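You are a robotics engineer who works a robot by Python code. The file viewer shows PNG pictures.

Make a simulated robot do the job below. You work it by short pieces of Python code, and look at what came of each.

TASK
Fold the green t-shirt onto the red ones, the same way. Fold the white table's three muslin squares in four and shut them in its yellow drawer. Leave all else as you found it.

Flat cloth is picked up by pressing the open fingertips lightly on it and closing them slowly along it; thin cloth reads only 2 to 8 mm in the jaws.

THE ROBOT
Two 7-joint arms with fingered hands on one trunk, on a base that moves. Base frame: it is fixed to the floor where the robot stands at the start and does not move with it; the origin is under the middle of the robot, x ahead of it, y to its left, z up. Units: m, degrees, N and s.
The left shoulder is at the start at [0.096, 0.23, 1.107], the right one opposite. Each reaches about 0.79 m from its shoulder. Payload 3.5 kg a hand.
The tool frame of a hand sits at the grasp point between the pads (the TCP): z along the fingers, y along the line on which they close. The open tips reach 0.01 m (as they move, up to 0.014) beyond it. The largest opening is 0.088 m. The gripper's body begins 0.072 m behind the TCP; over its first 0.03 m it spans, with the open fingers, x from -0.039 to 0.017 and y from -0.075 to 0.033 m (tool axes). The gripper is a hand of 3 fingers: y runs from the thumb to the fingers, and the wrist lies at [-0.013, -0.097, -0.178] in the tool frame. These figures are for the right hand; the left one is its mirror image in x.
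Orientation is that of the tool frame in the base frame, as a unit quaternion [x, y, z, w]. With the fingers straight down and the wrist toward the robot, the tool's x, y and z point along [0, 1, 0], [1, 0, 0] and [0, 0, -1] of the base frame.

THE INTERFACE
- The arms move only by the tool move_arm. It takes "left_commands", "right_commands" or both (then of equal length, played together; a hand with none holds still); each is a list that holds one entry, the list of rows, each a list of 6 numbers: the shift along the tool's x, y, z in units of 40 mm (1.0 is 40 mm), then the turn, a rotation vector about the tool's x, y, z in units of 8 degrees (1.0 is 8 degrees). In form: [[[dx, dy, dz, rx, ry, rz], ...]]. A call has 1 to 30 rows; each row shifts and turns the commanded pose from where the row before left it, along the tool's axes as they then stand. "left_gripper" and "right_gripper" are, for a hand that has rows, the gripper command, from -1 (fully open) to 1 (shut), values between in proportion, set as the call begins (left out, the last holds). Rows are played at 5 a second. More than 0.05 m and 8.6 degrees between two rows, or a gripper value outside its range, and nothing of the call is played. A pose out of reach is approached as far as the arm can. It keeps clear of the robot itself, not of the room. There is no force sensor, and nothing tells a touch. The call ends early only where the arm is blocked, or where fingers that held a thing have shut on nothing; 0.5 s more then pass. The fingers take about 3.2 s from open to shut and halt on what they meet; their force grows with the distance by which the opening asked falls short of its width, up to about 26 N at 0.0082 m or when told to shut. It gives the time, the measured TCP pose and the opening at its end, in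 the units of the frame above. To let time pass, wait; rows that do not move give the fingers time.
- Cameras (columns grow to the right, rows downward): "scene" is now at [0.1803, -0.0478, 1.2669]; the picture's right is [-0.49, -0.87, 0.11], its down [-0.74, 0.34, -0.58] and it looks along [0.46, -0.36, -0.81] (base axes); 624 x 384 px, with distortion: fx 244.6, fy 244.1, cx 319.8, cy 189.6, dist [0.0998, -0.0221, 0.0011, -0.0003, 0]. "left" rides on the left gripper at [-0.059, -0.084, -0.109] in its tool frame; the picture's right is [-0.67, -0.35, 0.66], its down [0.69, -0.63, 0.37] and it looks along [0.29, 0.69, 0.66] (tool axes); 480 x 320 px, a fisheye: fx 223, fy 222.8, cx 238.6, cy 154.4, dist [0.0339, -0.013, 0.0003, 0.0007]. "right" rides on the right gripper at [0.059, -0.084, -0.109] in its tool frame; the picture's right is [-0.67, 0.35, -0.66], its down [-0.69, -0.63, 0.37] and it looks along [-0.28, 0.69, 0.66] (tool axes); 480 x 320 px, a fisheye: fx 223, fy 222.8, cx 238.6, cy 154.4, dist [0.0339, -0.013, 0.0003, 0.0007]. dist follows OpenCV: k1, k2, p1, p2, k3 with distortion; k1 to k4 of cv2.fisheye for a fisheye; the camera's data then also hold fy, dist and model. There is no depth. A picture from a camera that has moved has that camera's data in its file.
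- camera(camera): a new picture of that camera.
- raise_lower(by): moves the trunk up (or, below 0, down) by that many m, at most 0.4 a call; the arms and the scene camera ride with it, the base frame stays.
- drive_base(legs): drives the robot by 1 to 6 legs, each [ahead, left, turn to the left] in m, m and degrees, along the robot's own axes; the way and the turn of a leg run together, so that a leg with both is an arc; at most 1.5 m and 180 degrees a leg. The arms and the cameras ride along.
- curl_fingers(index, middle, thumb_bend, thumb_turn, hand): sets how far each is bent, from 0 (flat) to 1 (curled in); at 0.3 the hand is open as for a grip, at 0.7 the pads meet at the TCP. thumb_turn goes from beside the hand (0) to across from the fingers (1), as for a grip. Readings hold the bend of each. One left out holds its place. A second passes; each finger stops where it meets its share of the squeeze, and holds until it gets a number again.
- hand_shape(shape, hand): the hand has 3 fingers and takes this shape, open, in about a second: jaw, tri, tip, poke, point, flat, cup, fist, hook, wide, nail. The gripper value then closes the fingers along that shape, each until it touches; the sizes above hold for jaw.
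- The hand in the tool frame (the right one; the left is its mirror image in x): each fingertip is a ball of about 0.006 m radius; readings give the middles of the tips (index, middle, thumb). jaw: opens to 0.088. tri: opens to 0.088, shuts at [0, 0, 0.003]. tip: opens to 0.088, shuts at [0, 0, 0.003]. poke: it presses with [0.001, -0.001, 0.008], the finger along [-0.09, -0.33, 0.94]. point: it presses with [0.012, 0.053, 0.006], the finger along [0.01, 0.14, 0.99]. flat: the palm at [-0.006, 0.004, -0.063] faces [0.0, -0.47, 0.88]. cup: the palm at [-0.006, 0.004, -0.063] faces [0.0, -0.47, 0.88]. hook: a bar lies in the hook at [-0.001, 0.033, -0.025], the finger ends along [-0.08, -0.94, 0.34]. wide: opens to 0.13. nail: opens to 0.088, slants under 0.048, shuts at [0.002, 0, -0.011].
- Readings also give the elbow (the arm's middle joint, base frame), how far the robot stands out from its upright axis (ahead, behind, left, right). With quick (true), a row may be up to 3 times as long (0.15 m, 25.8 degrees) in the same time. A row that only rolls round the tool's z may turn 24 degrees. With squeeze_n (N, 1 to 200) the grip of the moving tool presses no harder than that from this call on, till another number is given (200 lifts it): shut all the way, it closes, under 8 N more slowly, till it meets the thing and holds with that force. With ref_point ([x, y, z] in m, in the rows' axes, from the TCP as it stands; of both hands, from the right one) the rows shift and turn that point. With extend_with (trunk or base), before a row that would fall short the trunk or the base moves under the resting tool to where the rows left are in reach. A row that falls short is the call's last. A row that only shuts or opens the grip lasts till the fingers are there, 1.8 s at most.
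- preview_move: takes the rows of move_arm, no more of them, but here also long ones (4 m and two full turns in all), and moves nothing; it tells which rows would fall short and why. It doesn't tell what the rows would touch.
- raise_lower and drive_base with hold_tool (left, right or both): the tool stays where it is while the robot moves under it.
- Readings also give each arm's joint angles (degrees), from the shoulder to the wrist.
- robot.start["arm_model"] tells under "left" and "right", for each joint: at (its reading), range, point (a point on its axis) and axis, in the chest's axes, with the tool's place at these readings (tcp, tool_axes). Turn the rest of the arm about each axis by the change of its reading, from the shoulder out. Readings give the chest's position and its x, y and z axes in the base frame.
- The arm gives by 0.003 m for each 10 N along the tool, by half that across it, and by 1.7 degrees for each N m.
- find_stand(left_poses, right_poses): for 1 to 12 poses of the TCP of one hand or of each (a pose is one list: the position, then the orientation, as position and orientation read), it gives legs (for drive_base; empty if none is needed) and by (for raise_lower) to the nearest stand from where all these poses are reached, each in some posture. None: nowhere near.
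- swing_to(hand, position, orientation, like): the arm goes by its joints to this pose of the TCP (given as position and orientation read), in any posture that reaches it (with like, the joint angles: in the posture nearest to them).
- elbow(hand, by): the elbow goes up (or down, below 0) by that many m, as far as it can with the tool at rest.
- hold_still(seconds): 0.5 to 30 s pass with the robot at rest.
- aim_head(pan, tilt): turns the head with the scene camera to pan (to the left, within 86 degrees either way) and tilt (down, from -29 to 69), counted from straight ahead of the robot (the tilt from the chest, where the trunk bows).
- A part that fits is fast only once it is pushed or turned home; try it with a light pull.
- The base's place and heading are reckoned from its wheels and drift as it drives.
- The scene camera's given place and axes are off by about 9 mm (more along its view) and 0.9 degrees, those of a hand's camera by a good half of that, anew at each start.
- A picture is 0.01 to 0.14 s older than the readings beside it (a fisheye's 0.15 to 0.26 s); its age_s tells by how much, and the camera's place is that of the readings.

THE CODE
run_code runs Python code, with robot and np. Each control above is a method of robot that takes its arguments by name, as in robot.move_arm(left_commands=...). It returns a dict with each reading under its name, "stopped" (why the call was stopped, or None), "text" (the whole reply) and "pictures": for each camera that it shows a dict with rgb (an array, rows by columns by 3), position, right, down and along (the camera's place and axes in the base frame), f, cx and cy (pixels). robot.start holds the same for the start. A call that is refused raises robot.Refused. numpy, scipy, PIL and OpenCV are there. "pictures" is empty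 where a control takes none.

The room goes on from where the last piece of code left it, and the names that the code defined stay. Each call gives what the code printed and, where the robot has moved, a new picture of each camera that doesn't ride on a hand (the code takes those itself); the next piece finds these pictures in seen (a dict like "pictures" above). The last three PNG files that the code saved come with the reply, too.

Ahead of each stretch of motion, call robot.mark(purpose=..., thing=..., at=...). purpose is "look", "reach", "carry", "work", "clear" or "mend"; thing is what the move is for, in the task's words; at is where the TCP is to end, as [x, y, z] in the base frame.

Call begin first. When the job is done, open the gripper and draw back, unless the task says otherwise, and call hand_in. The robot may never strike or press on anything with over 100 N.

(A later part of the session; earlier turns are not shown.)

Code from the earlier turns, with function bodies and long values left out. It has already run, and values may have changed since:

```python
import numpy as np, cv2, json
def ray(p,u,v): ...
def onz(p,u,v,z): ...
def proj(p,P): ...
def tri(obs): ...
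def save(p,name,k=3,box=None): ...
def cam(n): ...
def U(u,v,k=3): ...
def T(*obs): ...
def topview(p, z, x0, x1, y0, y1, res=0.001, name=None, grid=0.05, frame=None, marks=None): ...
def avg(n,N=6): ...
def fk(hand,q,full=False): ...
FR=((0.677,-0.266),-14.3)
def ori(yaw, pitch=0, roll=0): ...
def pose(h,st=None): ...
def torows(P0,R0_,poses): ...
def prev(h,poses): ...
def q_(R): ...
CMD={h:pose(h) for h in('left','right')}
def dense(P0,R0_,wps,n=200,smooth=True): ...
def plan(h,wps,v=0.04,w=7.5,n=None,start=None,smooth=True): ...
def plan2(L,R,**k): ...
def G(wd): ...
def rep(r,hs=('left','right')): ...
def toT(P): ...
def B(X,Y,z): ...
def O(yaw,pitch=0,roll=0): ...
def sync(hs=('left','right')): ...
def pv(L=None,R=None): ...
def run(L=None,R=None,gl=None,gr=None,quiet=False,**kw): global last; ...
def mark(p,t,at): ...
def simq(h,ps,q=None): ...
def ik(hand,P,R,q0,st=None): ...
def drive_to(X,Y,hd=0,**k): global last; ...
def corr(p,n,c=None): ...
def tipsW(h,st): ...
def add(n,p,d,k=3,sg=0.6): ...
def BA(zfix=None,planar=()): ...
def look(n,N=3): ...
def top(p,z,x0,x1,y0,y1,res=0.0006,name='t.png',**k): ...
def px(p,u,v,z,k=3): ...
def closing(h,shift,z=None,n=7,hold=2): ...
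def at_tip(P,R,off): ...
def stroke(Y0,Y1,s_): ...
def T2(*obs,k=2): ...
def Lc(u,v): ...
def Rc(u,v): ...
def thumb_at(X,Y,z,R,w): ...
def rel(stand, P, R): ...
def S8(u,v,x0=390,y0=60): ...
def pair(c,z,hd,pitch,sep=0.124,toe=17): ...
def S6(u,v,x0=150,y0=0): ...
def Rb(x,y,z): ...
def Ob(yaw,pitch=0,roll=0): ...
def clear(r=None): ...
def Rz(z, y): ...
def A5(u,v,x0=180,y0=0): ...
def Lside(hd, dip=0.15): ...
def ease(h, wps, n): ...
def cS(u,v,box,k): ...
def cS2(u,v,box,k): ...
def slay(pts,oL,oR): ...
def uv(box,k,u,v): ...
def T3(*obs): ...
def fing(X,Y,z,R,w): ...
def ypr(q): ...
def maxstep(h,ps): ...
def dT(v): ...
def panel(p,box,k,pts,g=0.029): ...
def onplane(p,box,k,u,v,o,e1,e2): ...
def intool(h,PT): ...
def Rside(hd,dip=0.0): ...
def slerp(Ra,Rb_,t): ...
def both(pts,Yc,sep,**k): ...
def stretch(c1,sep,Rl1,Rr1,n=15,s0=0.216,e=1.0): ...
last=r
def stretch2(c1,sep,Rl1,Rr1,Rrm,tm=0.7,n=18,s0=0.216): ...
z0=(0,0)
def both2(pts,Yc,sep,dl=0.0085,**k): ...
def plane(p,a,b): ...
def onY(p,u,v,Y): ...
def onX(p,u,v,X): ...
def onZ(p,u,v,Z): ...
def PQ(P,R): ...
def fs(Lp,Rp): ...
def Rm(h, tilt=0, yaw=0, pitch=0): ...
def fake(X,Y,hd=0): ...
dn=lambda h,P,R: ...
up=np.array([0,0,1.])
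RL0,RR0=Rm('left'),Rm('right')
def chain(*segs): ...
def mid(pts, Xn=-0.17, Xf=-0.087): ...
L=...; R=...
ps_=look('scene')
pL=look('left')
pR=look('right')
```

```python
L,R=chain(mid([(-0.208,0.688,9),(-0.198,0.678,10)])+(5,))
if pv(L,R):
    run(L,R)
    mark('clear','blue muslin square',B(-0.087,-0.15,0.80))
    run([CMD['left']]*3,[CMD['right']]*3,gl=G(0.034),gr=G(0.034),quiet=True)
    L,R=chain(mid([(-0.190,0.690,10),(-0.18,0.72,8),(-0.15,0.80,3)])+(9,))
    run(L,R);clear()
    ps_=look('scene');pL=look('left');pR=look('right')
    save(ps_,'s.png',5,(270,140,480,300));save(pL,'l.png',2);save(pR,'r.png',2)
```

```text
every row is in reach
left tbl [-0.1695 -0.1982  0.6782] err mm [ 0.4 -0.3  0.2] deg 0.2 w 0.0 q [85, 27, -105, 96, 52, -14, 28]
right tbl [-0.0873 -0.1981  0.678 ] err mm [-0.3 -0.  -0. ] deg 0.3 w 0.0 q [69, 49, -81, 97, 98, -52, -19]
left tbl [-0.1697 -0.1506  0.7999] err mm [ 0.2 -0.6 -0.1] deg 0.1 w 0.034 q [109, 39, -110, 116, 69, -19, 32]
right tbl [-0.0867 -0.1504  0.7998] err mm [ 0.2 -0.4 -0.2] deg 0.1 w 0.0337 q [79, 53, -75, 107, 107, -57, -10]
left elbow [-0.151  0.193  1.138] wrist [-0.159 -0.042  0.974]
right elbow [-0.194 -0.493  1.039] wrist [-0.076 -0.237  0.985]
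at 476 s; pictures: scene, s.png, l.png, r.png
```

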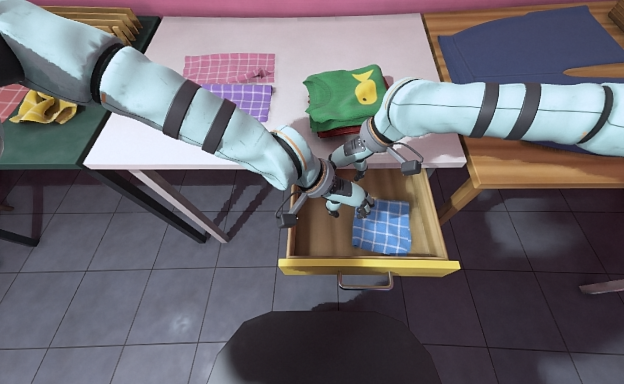

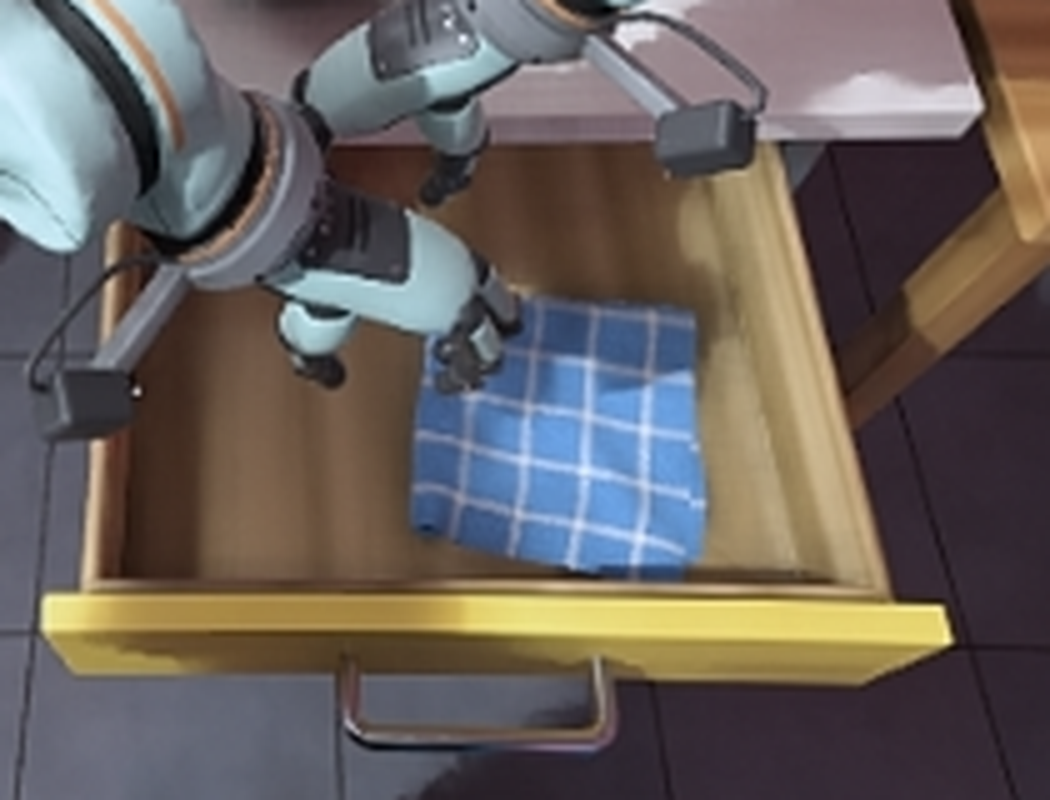

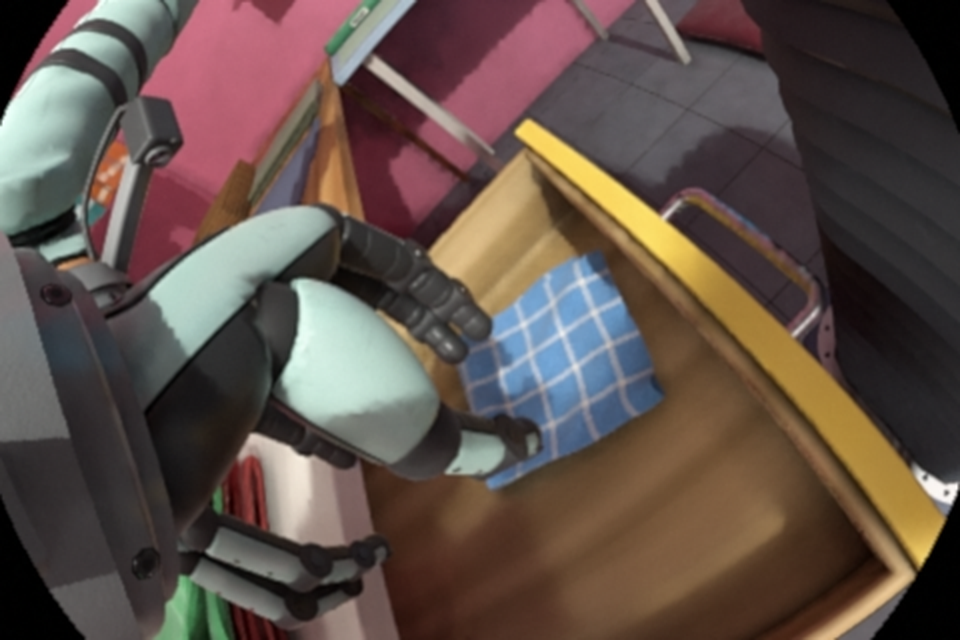

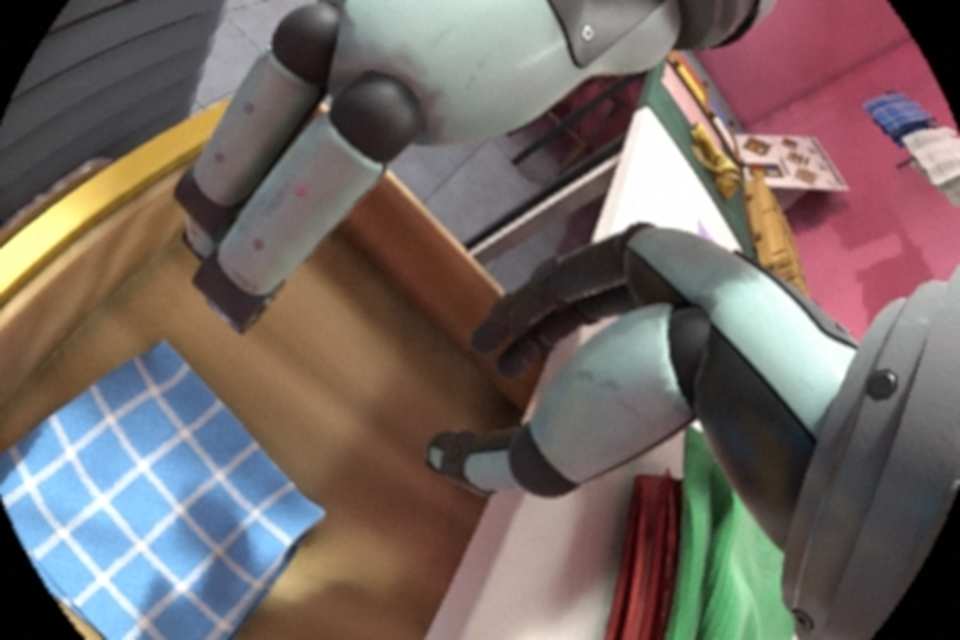

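```python
top(ps_,0.662,-0.25,0.0,-0.38,0.0,res=0.0005,name='a.png')
def drive_via(pts,hd=0):
    global last
    x,y,h=last['robot x, y, heading'];cur=np.array([x,y]);legs=[]
    for i,(X,Y) in enumerate(pts):
        th=FR[1]+hd-h if i==len(pts)-1 else 0.0
        if abs(th)<0.4: th=0.0
        tgt=B(X,Y,0)[:2];d=tgt-cur;a=np.radians(h+th/2)
        legs.append([float(np.cos(a)*d[0]+np.sin(a)*d[1]),float(-np.sin(a)*d[0]+np.cos(a)*d[1]),float(th)]);cur=tgt;h+=th
    r=robot.drive_base(legs=legs);last=r;sync()
    x,y,h=r['robot x, y, heading'];print('legs',np.round(legs,3).tolist(),'stand',toT([x,y,0]).round(3),round(h-FR[1],1),r['stopped']);print(r['text'][:200] if r['stopped'] else '')
mark('reach','purple muslin square',B(0.235,0.187,0.81))
drive_via([(-0.53,0.145),(-0.385,0.225)]);rep(last)
ps_=look('scene');pL=look('left');pR=look('right')
save(ps_,'s.png',2);save(pL,'l.png',2)
```

```text
legs [[0.02, 0.243, 0.0], [0.145, 0.08, 0.0]] stand [-0.373  0.223  0.   ] 0.3 None

left tbl [-5.000e-04  1.750e-01  8.008e-01] err mm [0. 0. 0.] deg 0.0 w 0.034 q [109, 39, -110, 116, 69, -19, 32]
right tbl [0.0822 0.1756 0.7999] err mm [0. 0. 0.] deg 0.0 w 0.0337 q [79, 53, -75, 107, 107, -57, -10]
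at 480 s; pictures: scene, a.png, s.png, l.png
```

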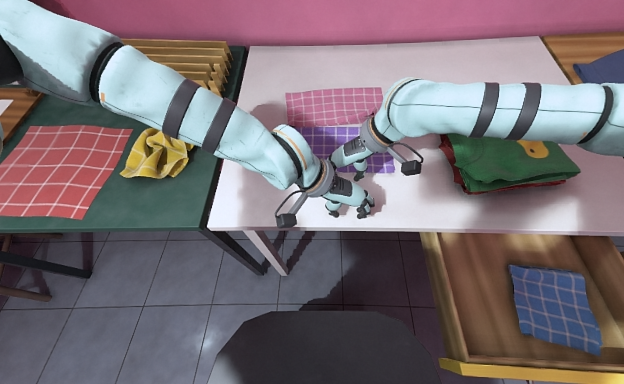

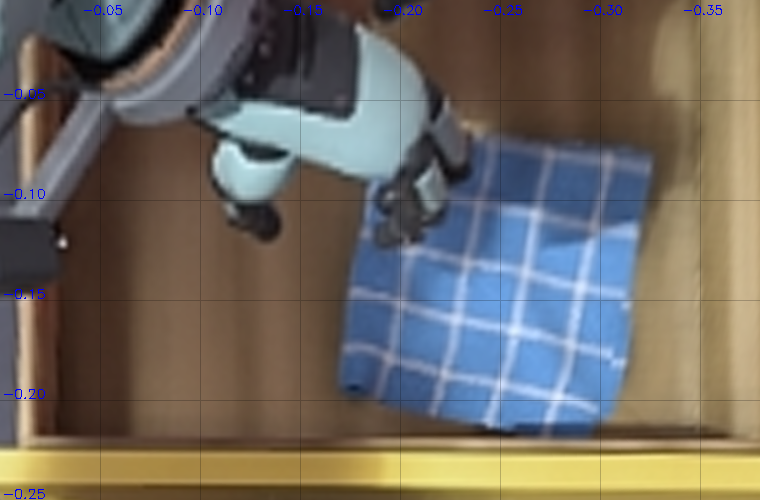

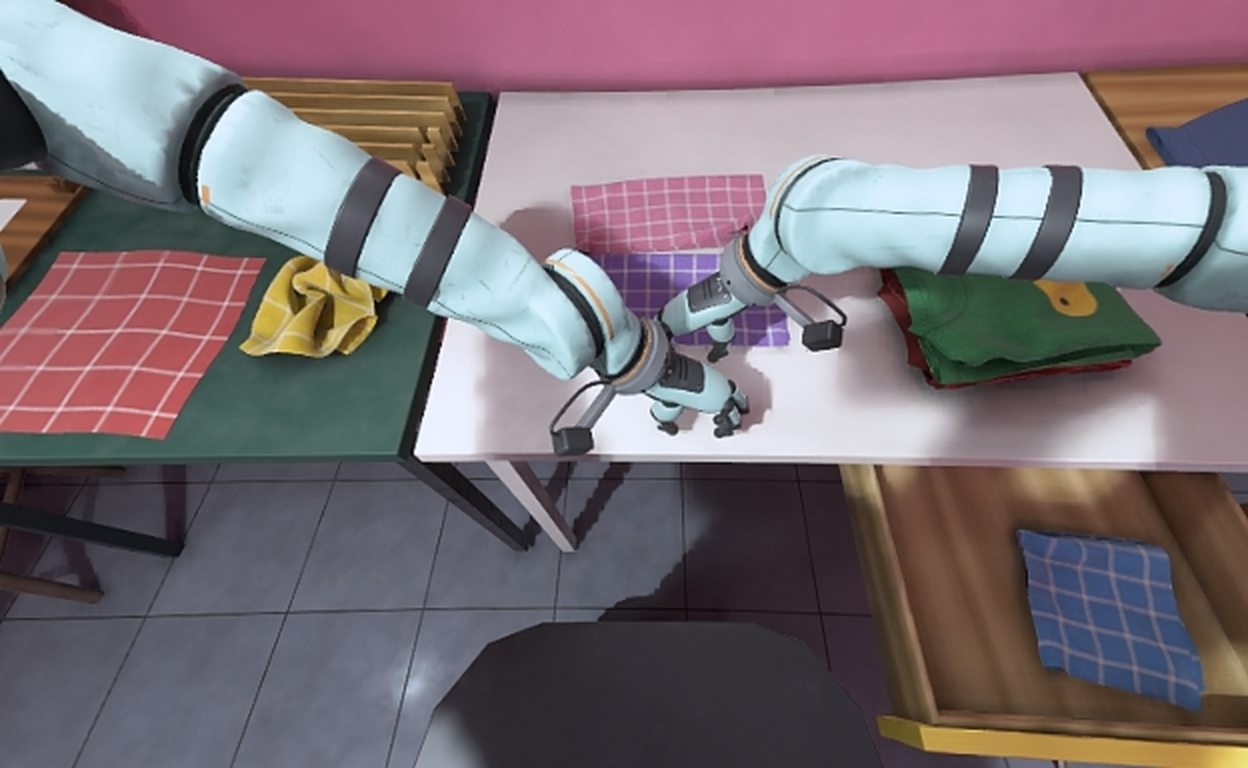

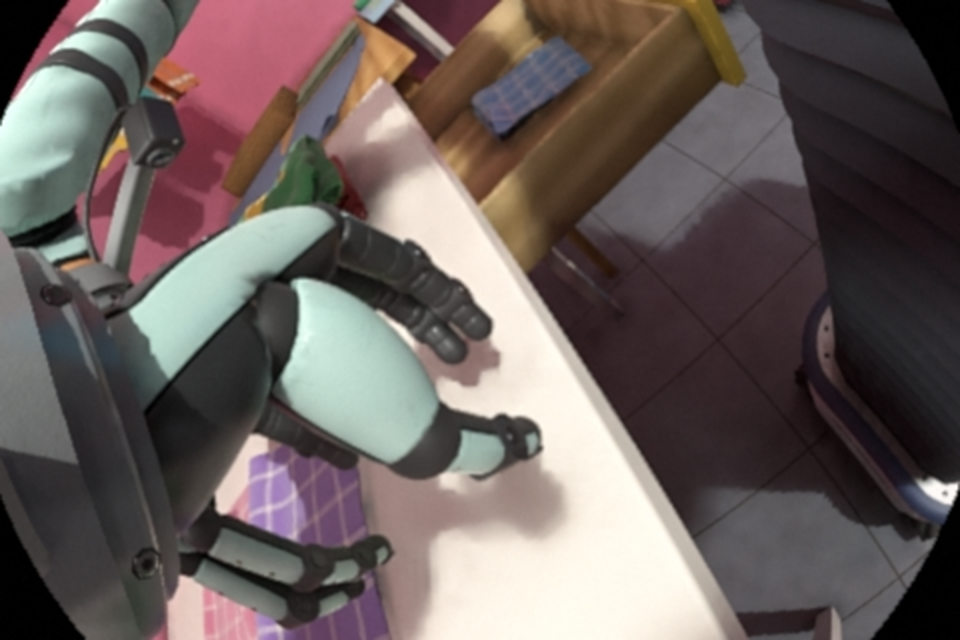

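```python
top(ps_,0.765,-0.05,0.45,0.0,0.40,res=0.0006,name='t.png')
RLp,RRp=Rm('left',2,0),Rm('right',2,0)
L=ease('left',[(B(0.08,0.182,0.815),RLp),(B(0.148,0.188,0.81),RLp)],8);R=ease('right',[(B(0.165,0.182,0.815),RRp),(B(0.235,0.188,0.81),RRp)],8)
if pv(L+[(B(0.148,0.188,0.768),RLp),(B(0.148,0.188,0.92),RLp)],R+[(B(0.238,0.188,0.768),RRp),(B(0.238,0.188,0.92),RRp)]):
    run(L,R);clear()
    pL=look('left');pR=look('right')
    top(pL,0.765,0.09,0.31,0.02,0.36,res=0.0004,name='a.png');top(pR,0.765,0.09,0.31,0.02,0.36,res=0.0004,name='b.png')
```

```text
every row is in reach
left tbl [0.1475 0.1878 0.8097] err mm [-0.6 -0.  -0.3] deg 0.5 w 0.034 q [100, 37, -96, 84, 128, -40, -30]
right tbl [0.2349 0.1886 0.8091] err mm [ 0.   0.6 -0.9] deg 0.3 w 0.0337 q [83, 35, -66, 62, 127, -71, -38]
left elbow [0.02  0.519 1.095] wrist [0.153 0.287 0.989]
right elbow [ 0.013 -0.078  1.022] wrist [0.24  0.094 0.99 ]
at 482 s; pictures: scene, t.png, a.png, b.png
```

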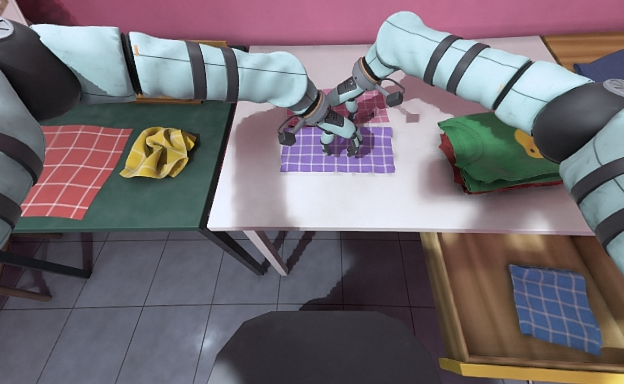

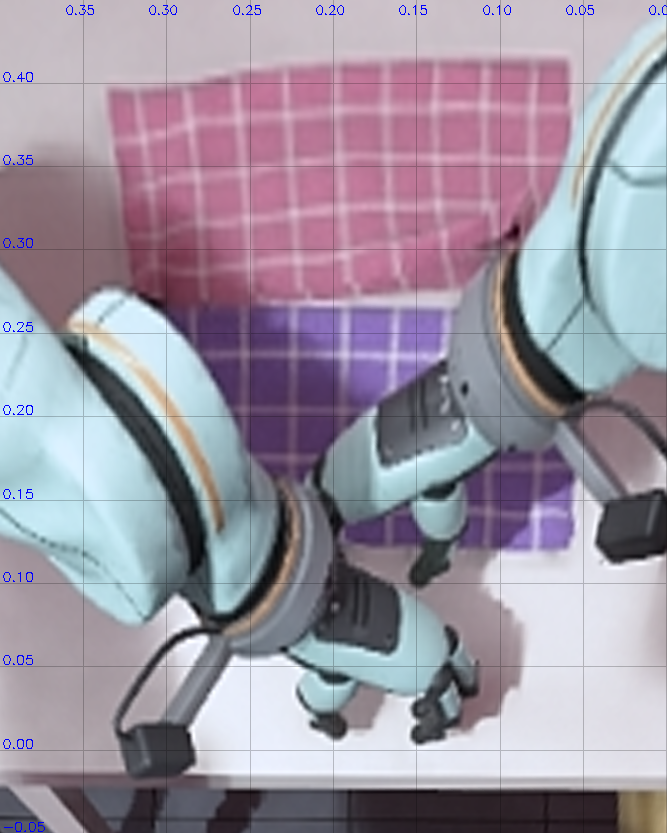

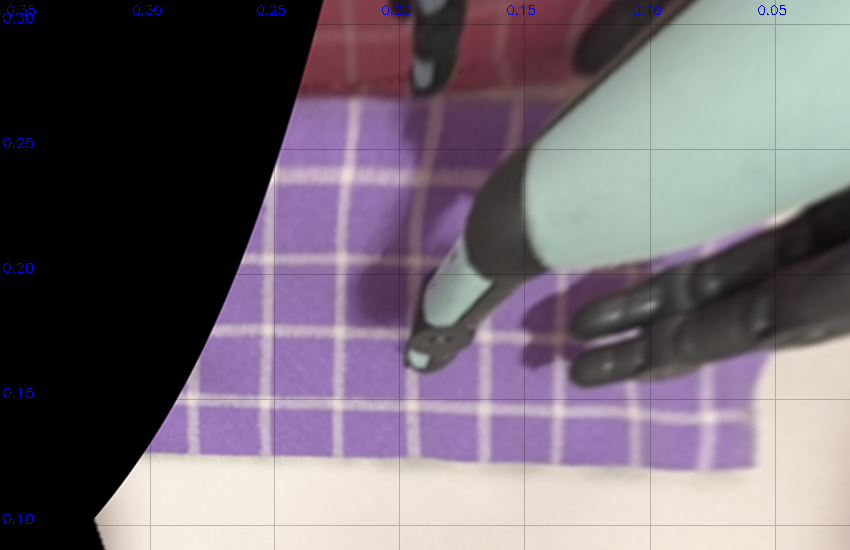

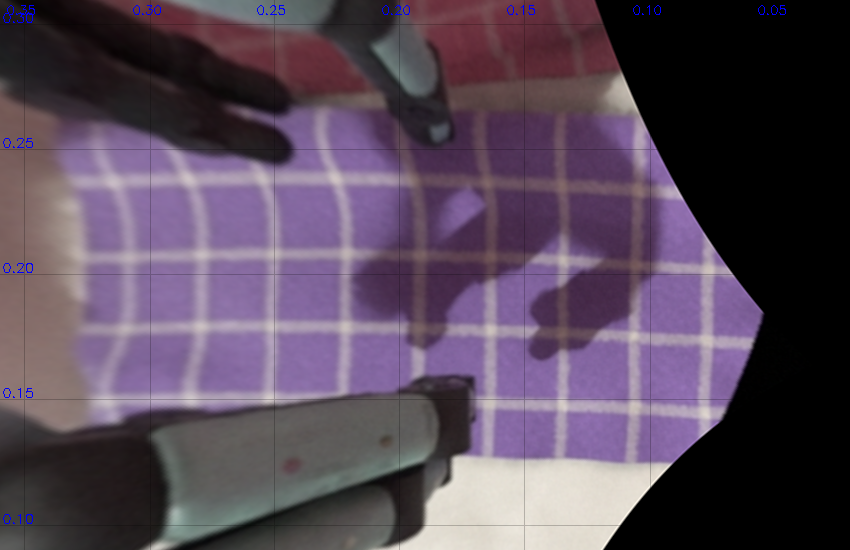

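```python
PL,PR=B(0.153,0.1928,0.768),B(0.239,0.1922,0.768)
mark('reach','purple muslin square',PR)
run(ease('left',[(PL,RLp)],5),ease('right',[(PR,RRp)],5))
mark('work','purple muslin square',PR+[0,0,0.05])
run(closing('left',0),closing('right',0),gl=1.0,gr=1.0)
run(ease('left',[(PL+0.05*up,RLp)],6),ease('right',[(PR+0.05*up,RRp)],6))
ps_=look('scene');pL=look('left');pR=look('right')
save(ps_,'s.png',5,(250,80,420,200));save(pL,'l.png',2);save(pR,'r.png',2)
```

```text
left tbl [0.1522 0.1927 0.771 ] err mm [-0.8  0.1  3. ] deg 0.2 w 0.0344 q [96, 34, -96, 79, 128, -39, -34]
right tbl [0.2385 0.1925 0.7702] err mm [-0.4  0.4  2.2] deg 0.1 w 0.0337 q [80, 31, -66, 55, 125, -69, -43]
left tbl [0.1526 0.1917 0.7716] err mm [-0.7 -0.9  3.6] deg 0.1 w 0.0 q [96, 34, -96, 79, 128, -39, -34]
right tbl [0.2385 0.1925 0.7708] err mm [-0.4  0.4  2.8] deg 0.2 w 0.0 q [80, 31, -66, 55, 125, -69, -43]
left tbl [0.1534 0.1928 0.818 ] err mm [ 0.4 -0.1 -0. ] deg 0.1 w 0.0 q [100, 38, -95, 84, 129, -42, -29]
right tbl [0.2389 0.1925 0.8176] err mm [-0.1  0.3 -0.4] deg 0.3 w 0.0 q [85, 35, -67, 60, 128, -71, -37]
at 488 s; pictures: scene, s.png, l.png, r.png
```

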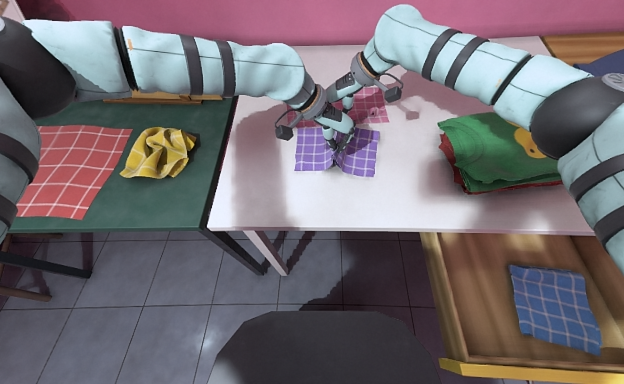

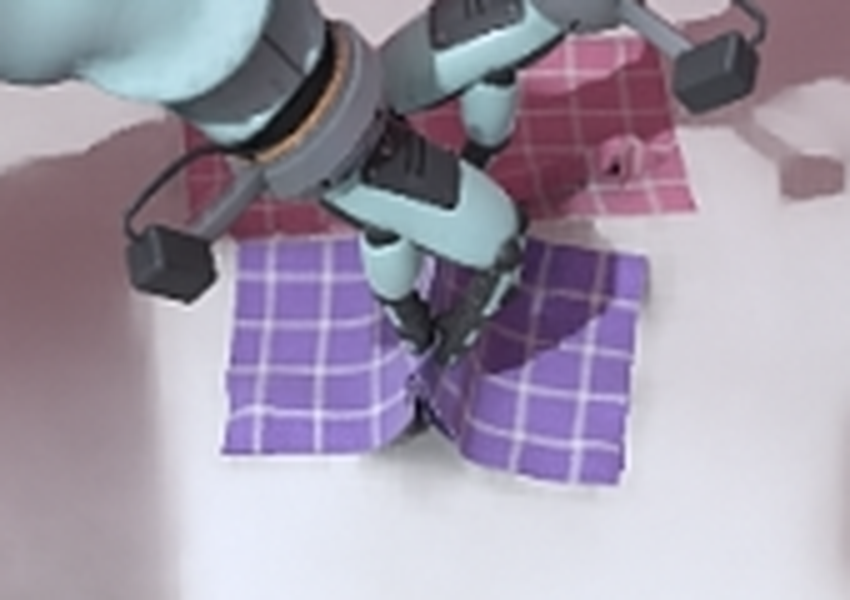

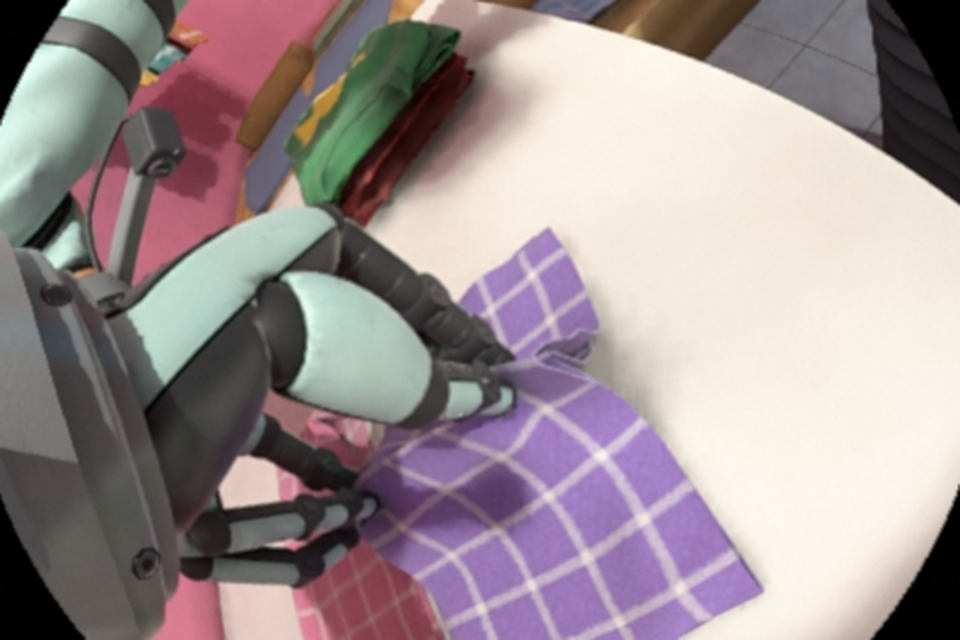

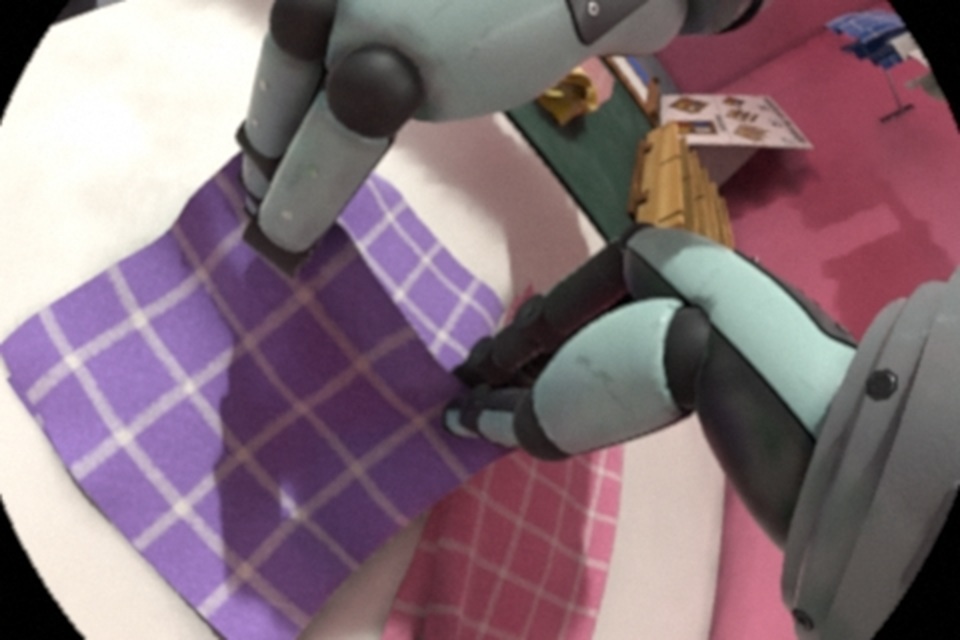

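```python
Lw=[(B(0.153,0.193,0.87),RLp),(B(0.145,0.194,0.912),RLp),(B(0.09,0.20,0.92),Rm('left',1)),(B(0.002,0.21,0.91),RL0)]
Rw=[(B(0.239,0.192,0.87),RRp),(B(0.231,0.194,0.912),RRp),(B(0.176,0.20,0.92),Rm('right',1)),(B(0.088,0.21,0.91),RR0)]
L=ease('left',Lw,19);R=ease('right',Rw,19);print(maxstep('left',L))
if pv(L,R):
    mark('carry','purple muslin square',B(-0.084,0.027,0.91))
    run(L,R);clear()
    psP=look('scene');pLP=look('left');pRP=look('right')
    drive_via([(-0.50,0.17),(-0.545,0.04)]);rep(last)
    ps_=look('scene');pL=look('left');pR=look('right')
    save(ps_,'s.png',2);save(pL,'l.png',2);save(pR,'r.png',2)
```

```text
(np.float64(0.020079063413720306), np.float64(0.36175605471351485))
every row is in reach
left tbl [0.0017 0.2102 0.9097] err mm [-0.2  0.3 -0.3] deg 0.3 w 0.0 q [124, 52, -107, 124, 112, -26, 4]
right tbl [0.0875 0.2103 0.9092] err mm [-0.4  0.4 -0.8] deg 0.3 w 0.0 q [90, 53, -69, 108, 119, -64, -2]
left elbow [-0.023  0.559  1.226] wrist [0.012 0.309 1.089]
right elbow [-0.008 -0.152  1.092] wrist [0.098 0.116 1.09 ]
legs [[-0.127, -0.052, 0.0], [-0.046, -0.13, 0.0]] stand [-0.548  0.04   0.   ] 0.6 None

left tbl [-0.1714  0.0269  0.9093] err mm [0. 0. 0.] deg 0.0 w 0.0 q [124, 52, -107, 124, 112, -26, 3]
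right tbl [-0.0857  0.0268  0.9094] err mm [0. 0. 0.] deg 0.0 w 0.0 q [91, 53, -69, 108, 119, -64, -2]
at 497 s; pictures: scene, s.png, l.png, r.png
```

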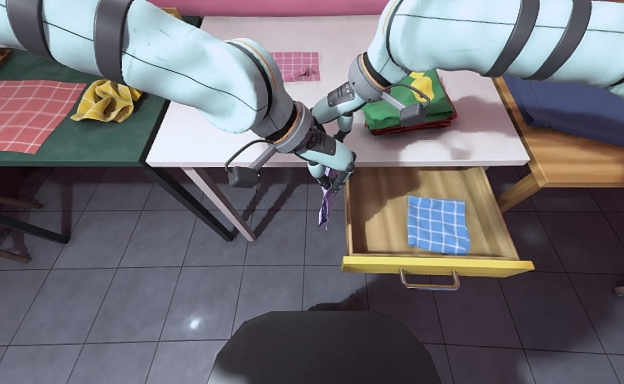

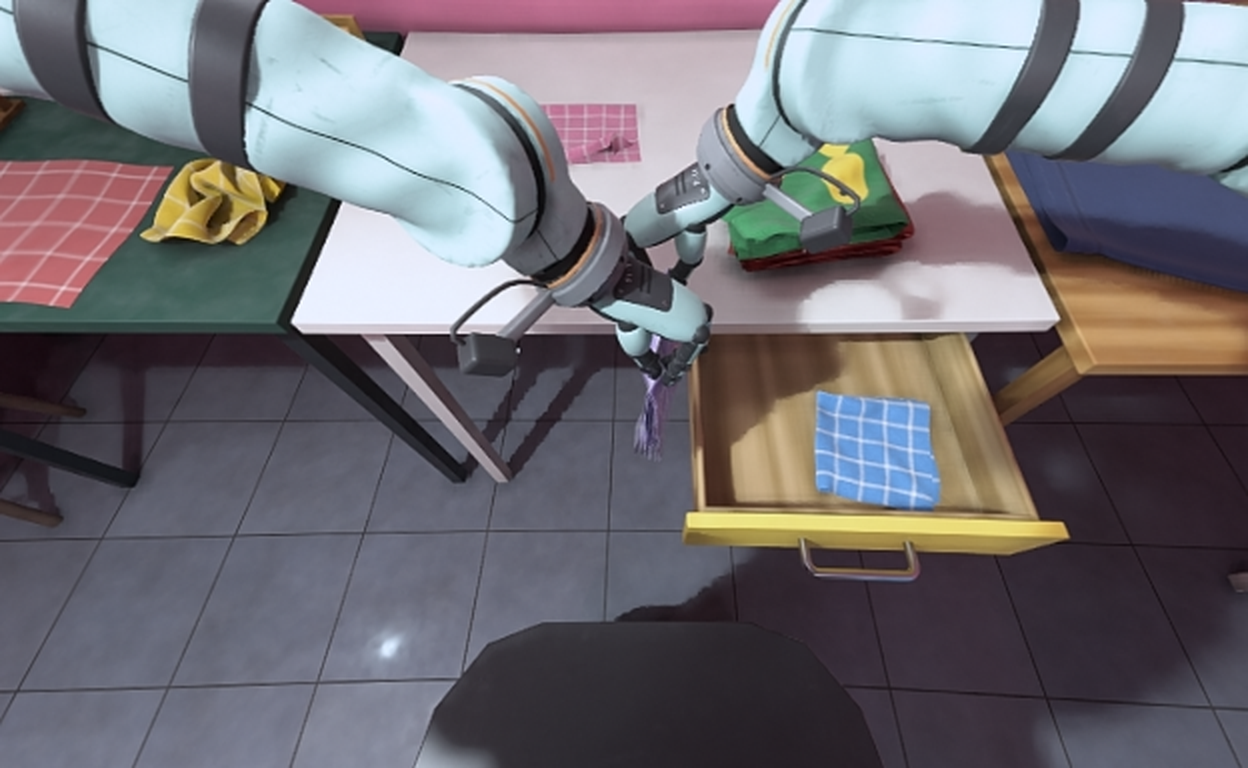

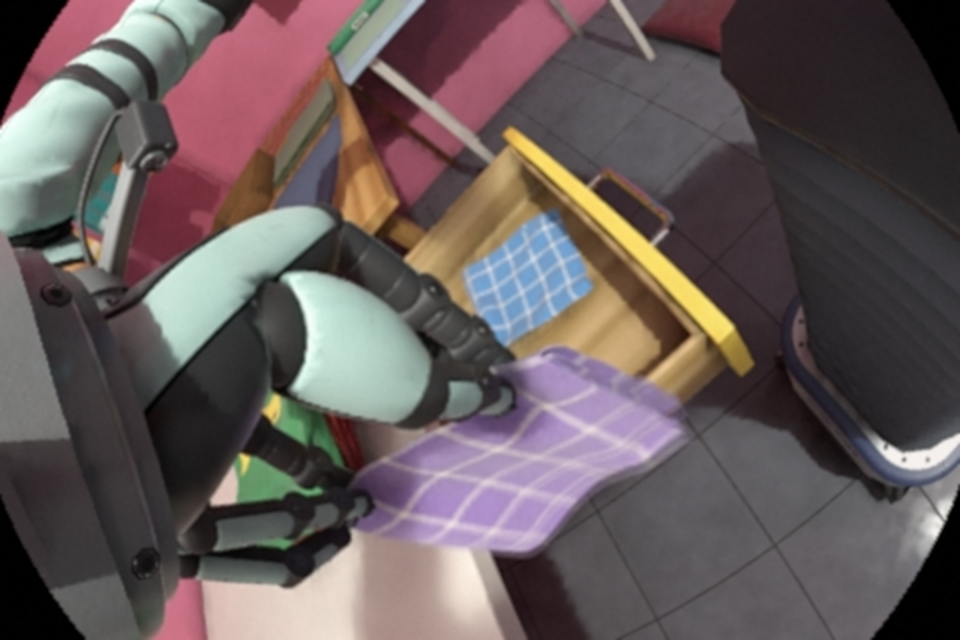

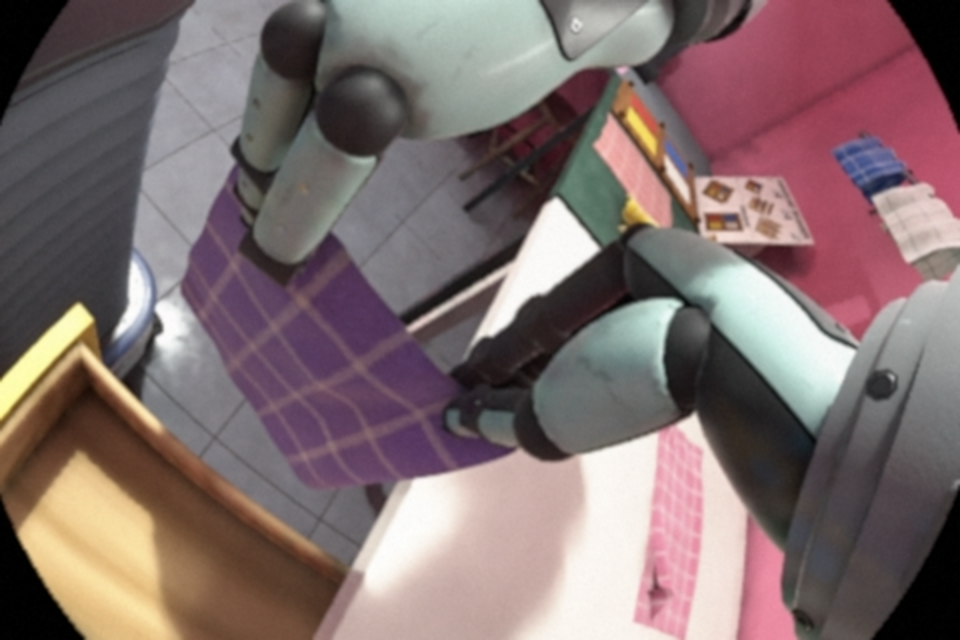

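```python
print('inner top L',T3((ps_,z0,2,706,508),(pL,z0,2,694,333),(pR,z0,2,84,357)))
print('front inner L',T3((ps_,z0,2,687,513),(pL,z0,2,724,343)))
print('blue near-left',T3((ps_,z0,2,817,490),(pL,z0,2,593,288)),'far-left',T3((ps_,z0,2,817,392),(pL,z0,2,503,345)))
print('blue far-right',T3((ps_,z0,2,930,403),(pL,z0,2,464,270)))
print('table edge',px(ps_,400,324,0.76,2),px(ps_,1000,320,0.76,2))
print('hem',T3((ps_,z0,2,648,455),(pL,z0,2,688,432),(pR,z0,2,181,290)))
top(psP,0.765,0.2,0.46,0.0,0.38,res=0.0004,name='t.png')
```

```text
inner top L (array([-0.2338, -0.0237,  0.7233]), array([0.0007, 0.0024, 0.0029]))
front inner L (array([-0.2442, -0.0008,  0.7358]), array([0.0016, 0.0016]))
blue near-left (array([-0.1954, -0.1665,  0.6593]), array([0.0003, 0.0003])) far-left (array([-0.0833, -0.1768,  0.6868]), array([0.0077, 0.0077]))
blue far-right (array([-0.087 , -0.3209,  0.673 ]), array([0.0029, 0.0029]))
table edge [-0.017   0.3406  0.76  ] [-0.0184 -0.3752  0.76  ]
hem (array([-0.1992,  0.0385,  0.7812]), array([0.0033, 0.0044, 0.0066]))
at 497 s; pictures: t.png
```

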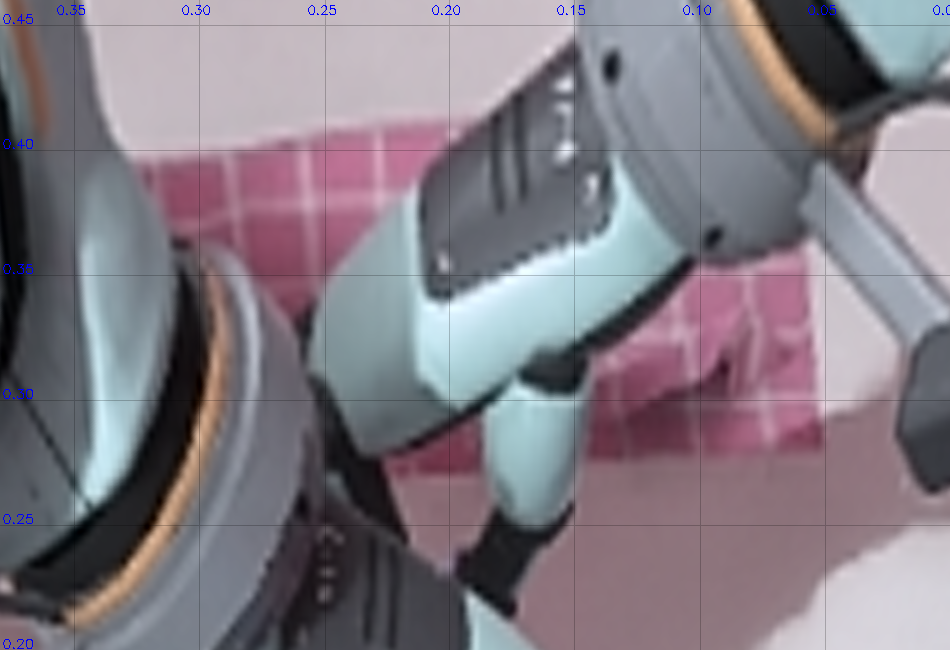

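```python
Lw,Rw=mid([(0.024,0.86,0),(0.010,0.824,0),(-0.032,0.812,-1),(-0.085,0.785,-3),(-0.12,0.742,-5),(-0.143,0.703,-6),(-0.154,0.689,-7)],Xn=-0.172,Xf=-0.086)
L,R=chain((Lw,Rw,22));print(maxstep('left',L))
if pv(L,R):
    mark('carry','purple muslin square',R[-1][0])
    run(L,R);clear()
    ps_=look('scene');pL=look('left');pR=look('right')
    save(ps_,'s.png',5,(310,140,520,300));save(pL,'l.png',2);save(pR,'r.png',2)
```

```text
(np.float64(0.023322016635109865), np.float64(0.7717881963526547))
every row is in reach
left tbl [-0.1727 -0.157   0.6882] err mm [-1.4 -2.8 -0.8] deg 0.2 w 0.0 q [102, 0, -111, 73, 98, -27, 13]
right tbl [-0.0873 -0.1567  0.6883] err mm [-1.9 -2.3 -0.7] deg 0.3 w 0.0 q [50, 62, -61, 92, 128, -54, -60]
left elbow [-0.179  0.15   1.048] wrist [-0.162 -0.082  0.878]
right elbow [-0.291 -0.427  0.968] wrist [-0.076 -0.274  0.855]
at 502 s; pictures: scene, s.png, l.png, r.png
```

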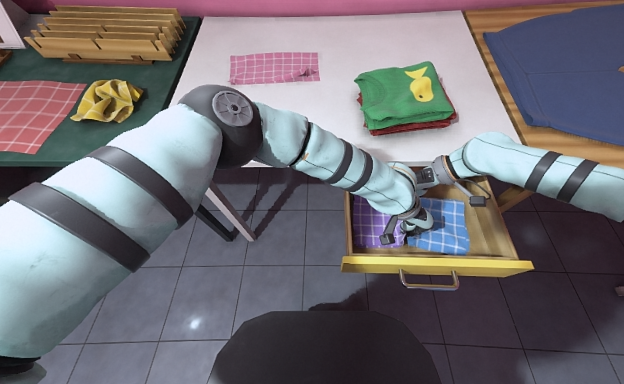

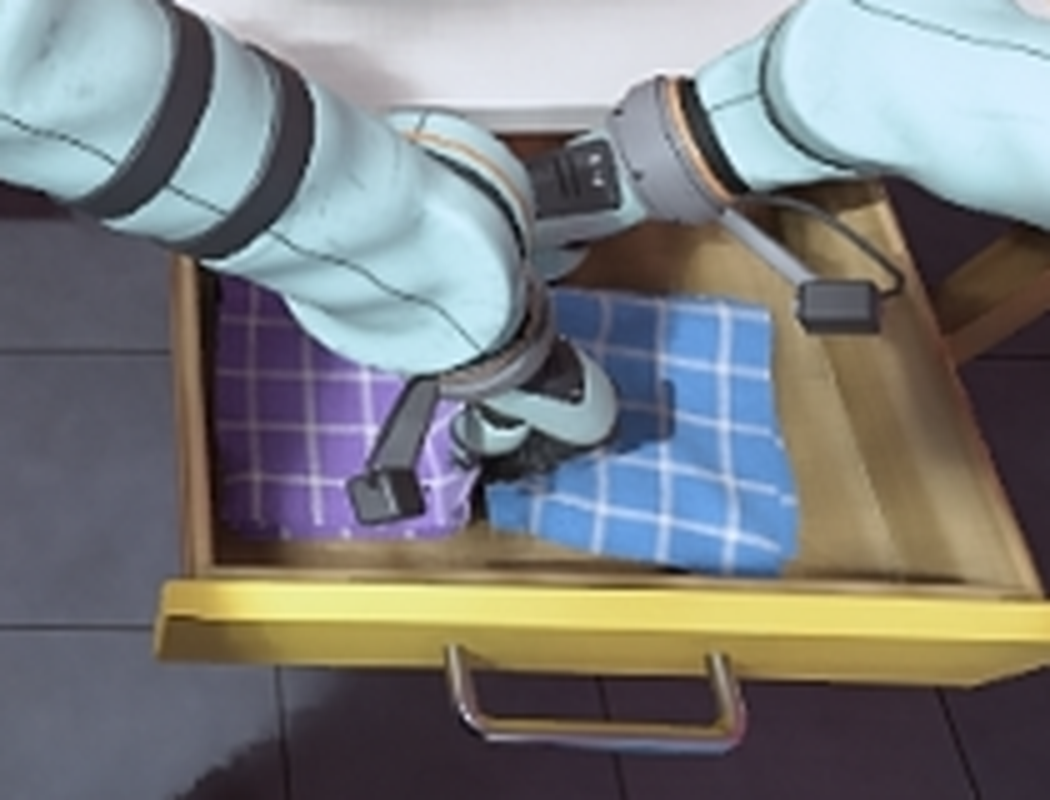

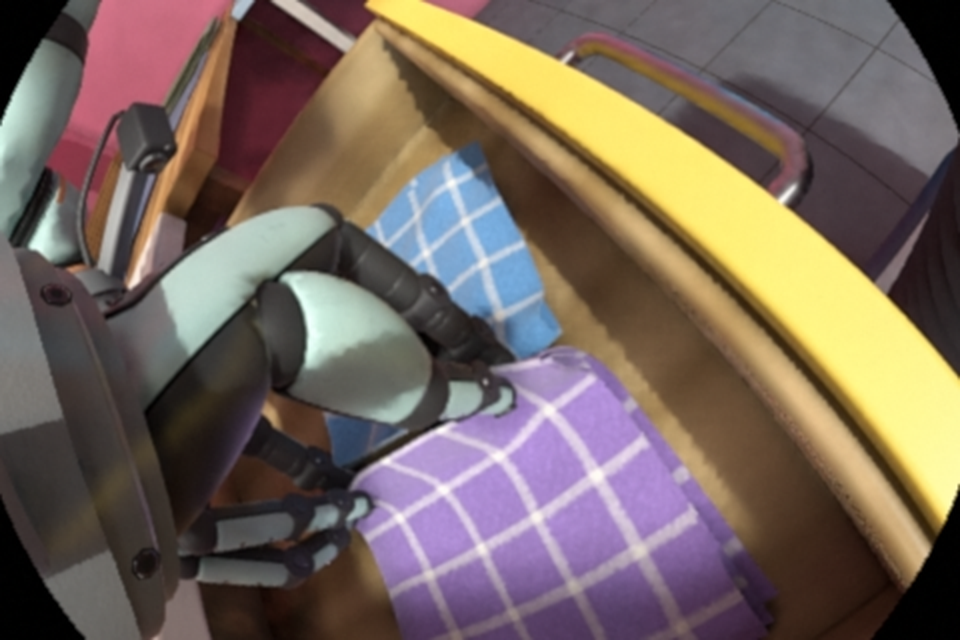

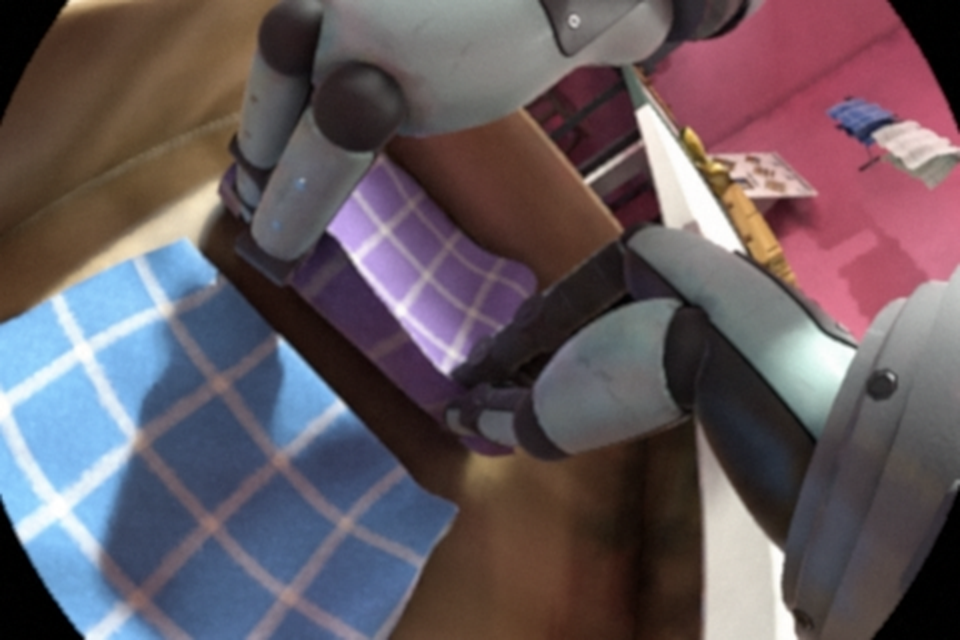

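```python
kw=dict(Xn=-0.172,Xf=-0.086)
L,R=chain(mid([(-0.166,0.684,-8)],**kw)+(3,))
run(L,R)
mark('clear','purple muslin square',B(-0.086,-0.10,0.81))
run([CMD['left']]*3,[CMD['right']]*3,gl=G(0.034),gr=G(0.034),quiet=True)
L,R=chain(mid([(-0.172,0.697,-8),(-0.172,0.725,-6),(-0.13,0.785,-2),(-0.03,0.815,0)],**kw)+(12,))
if pv(L,R):
    run(L,R);clear()
    ps_=look('scene');pL=look('left');pR=look('right')
    save(ps_,'s.png',5,(310,140,520,300));save(pL,'l.png',2);save(pR,'r.png',2)
print(last['robot x, y, heading'])
```

```text
left tbl [-0.1724 -0.1683  0.6831] err mm [-0.9 -2.1 -0.9] deg 0.4 w 0.0 q [99, -2, -107, 68, 100, -33, 10]
right tbl [-0.0869 -0.1689  0.6837] err mm [-1.6 -2.6 -0.3] deg 0.2 w 0.0 q [48, 63, -59, 91, 131, -56, -64]
every row is in reach
left tbl [-0.1727 -0.033   0.8153] err mm [-1.4 -2.7  0.3] deg 0.2 w 0.0352 q [106, 36, -101, 114, 83, -31, 25]
right tbl [-0.0867 -0.033   0.8153] err mm [-1.5 -2.8  0.3] deg 0.1 w 0.034 q [76, 58, -70, 108, 112, -58, -16]
left elbow [-0.154  0.32   1.128] wrist [-0.163  0.065  0.995]
right elbow [-0.214 -0.377  1.037] wrist [-0.076 -0.129  0.995]
[0.1556, -0.092, -13.7]
at 507 s; pictures: scene, s.png, l.png, r.png
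```

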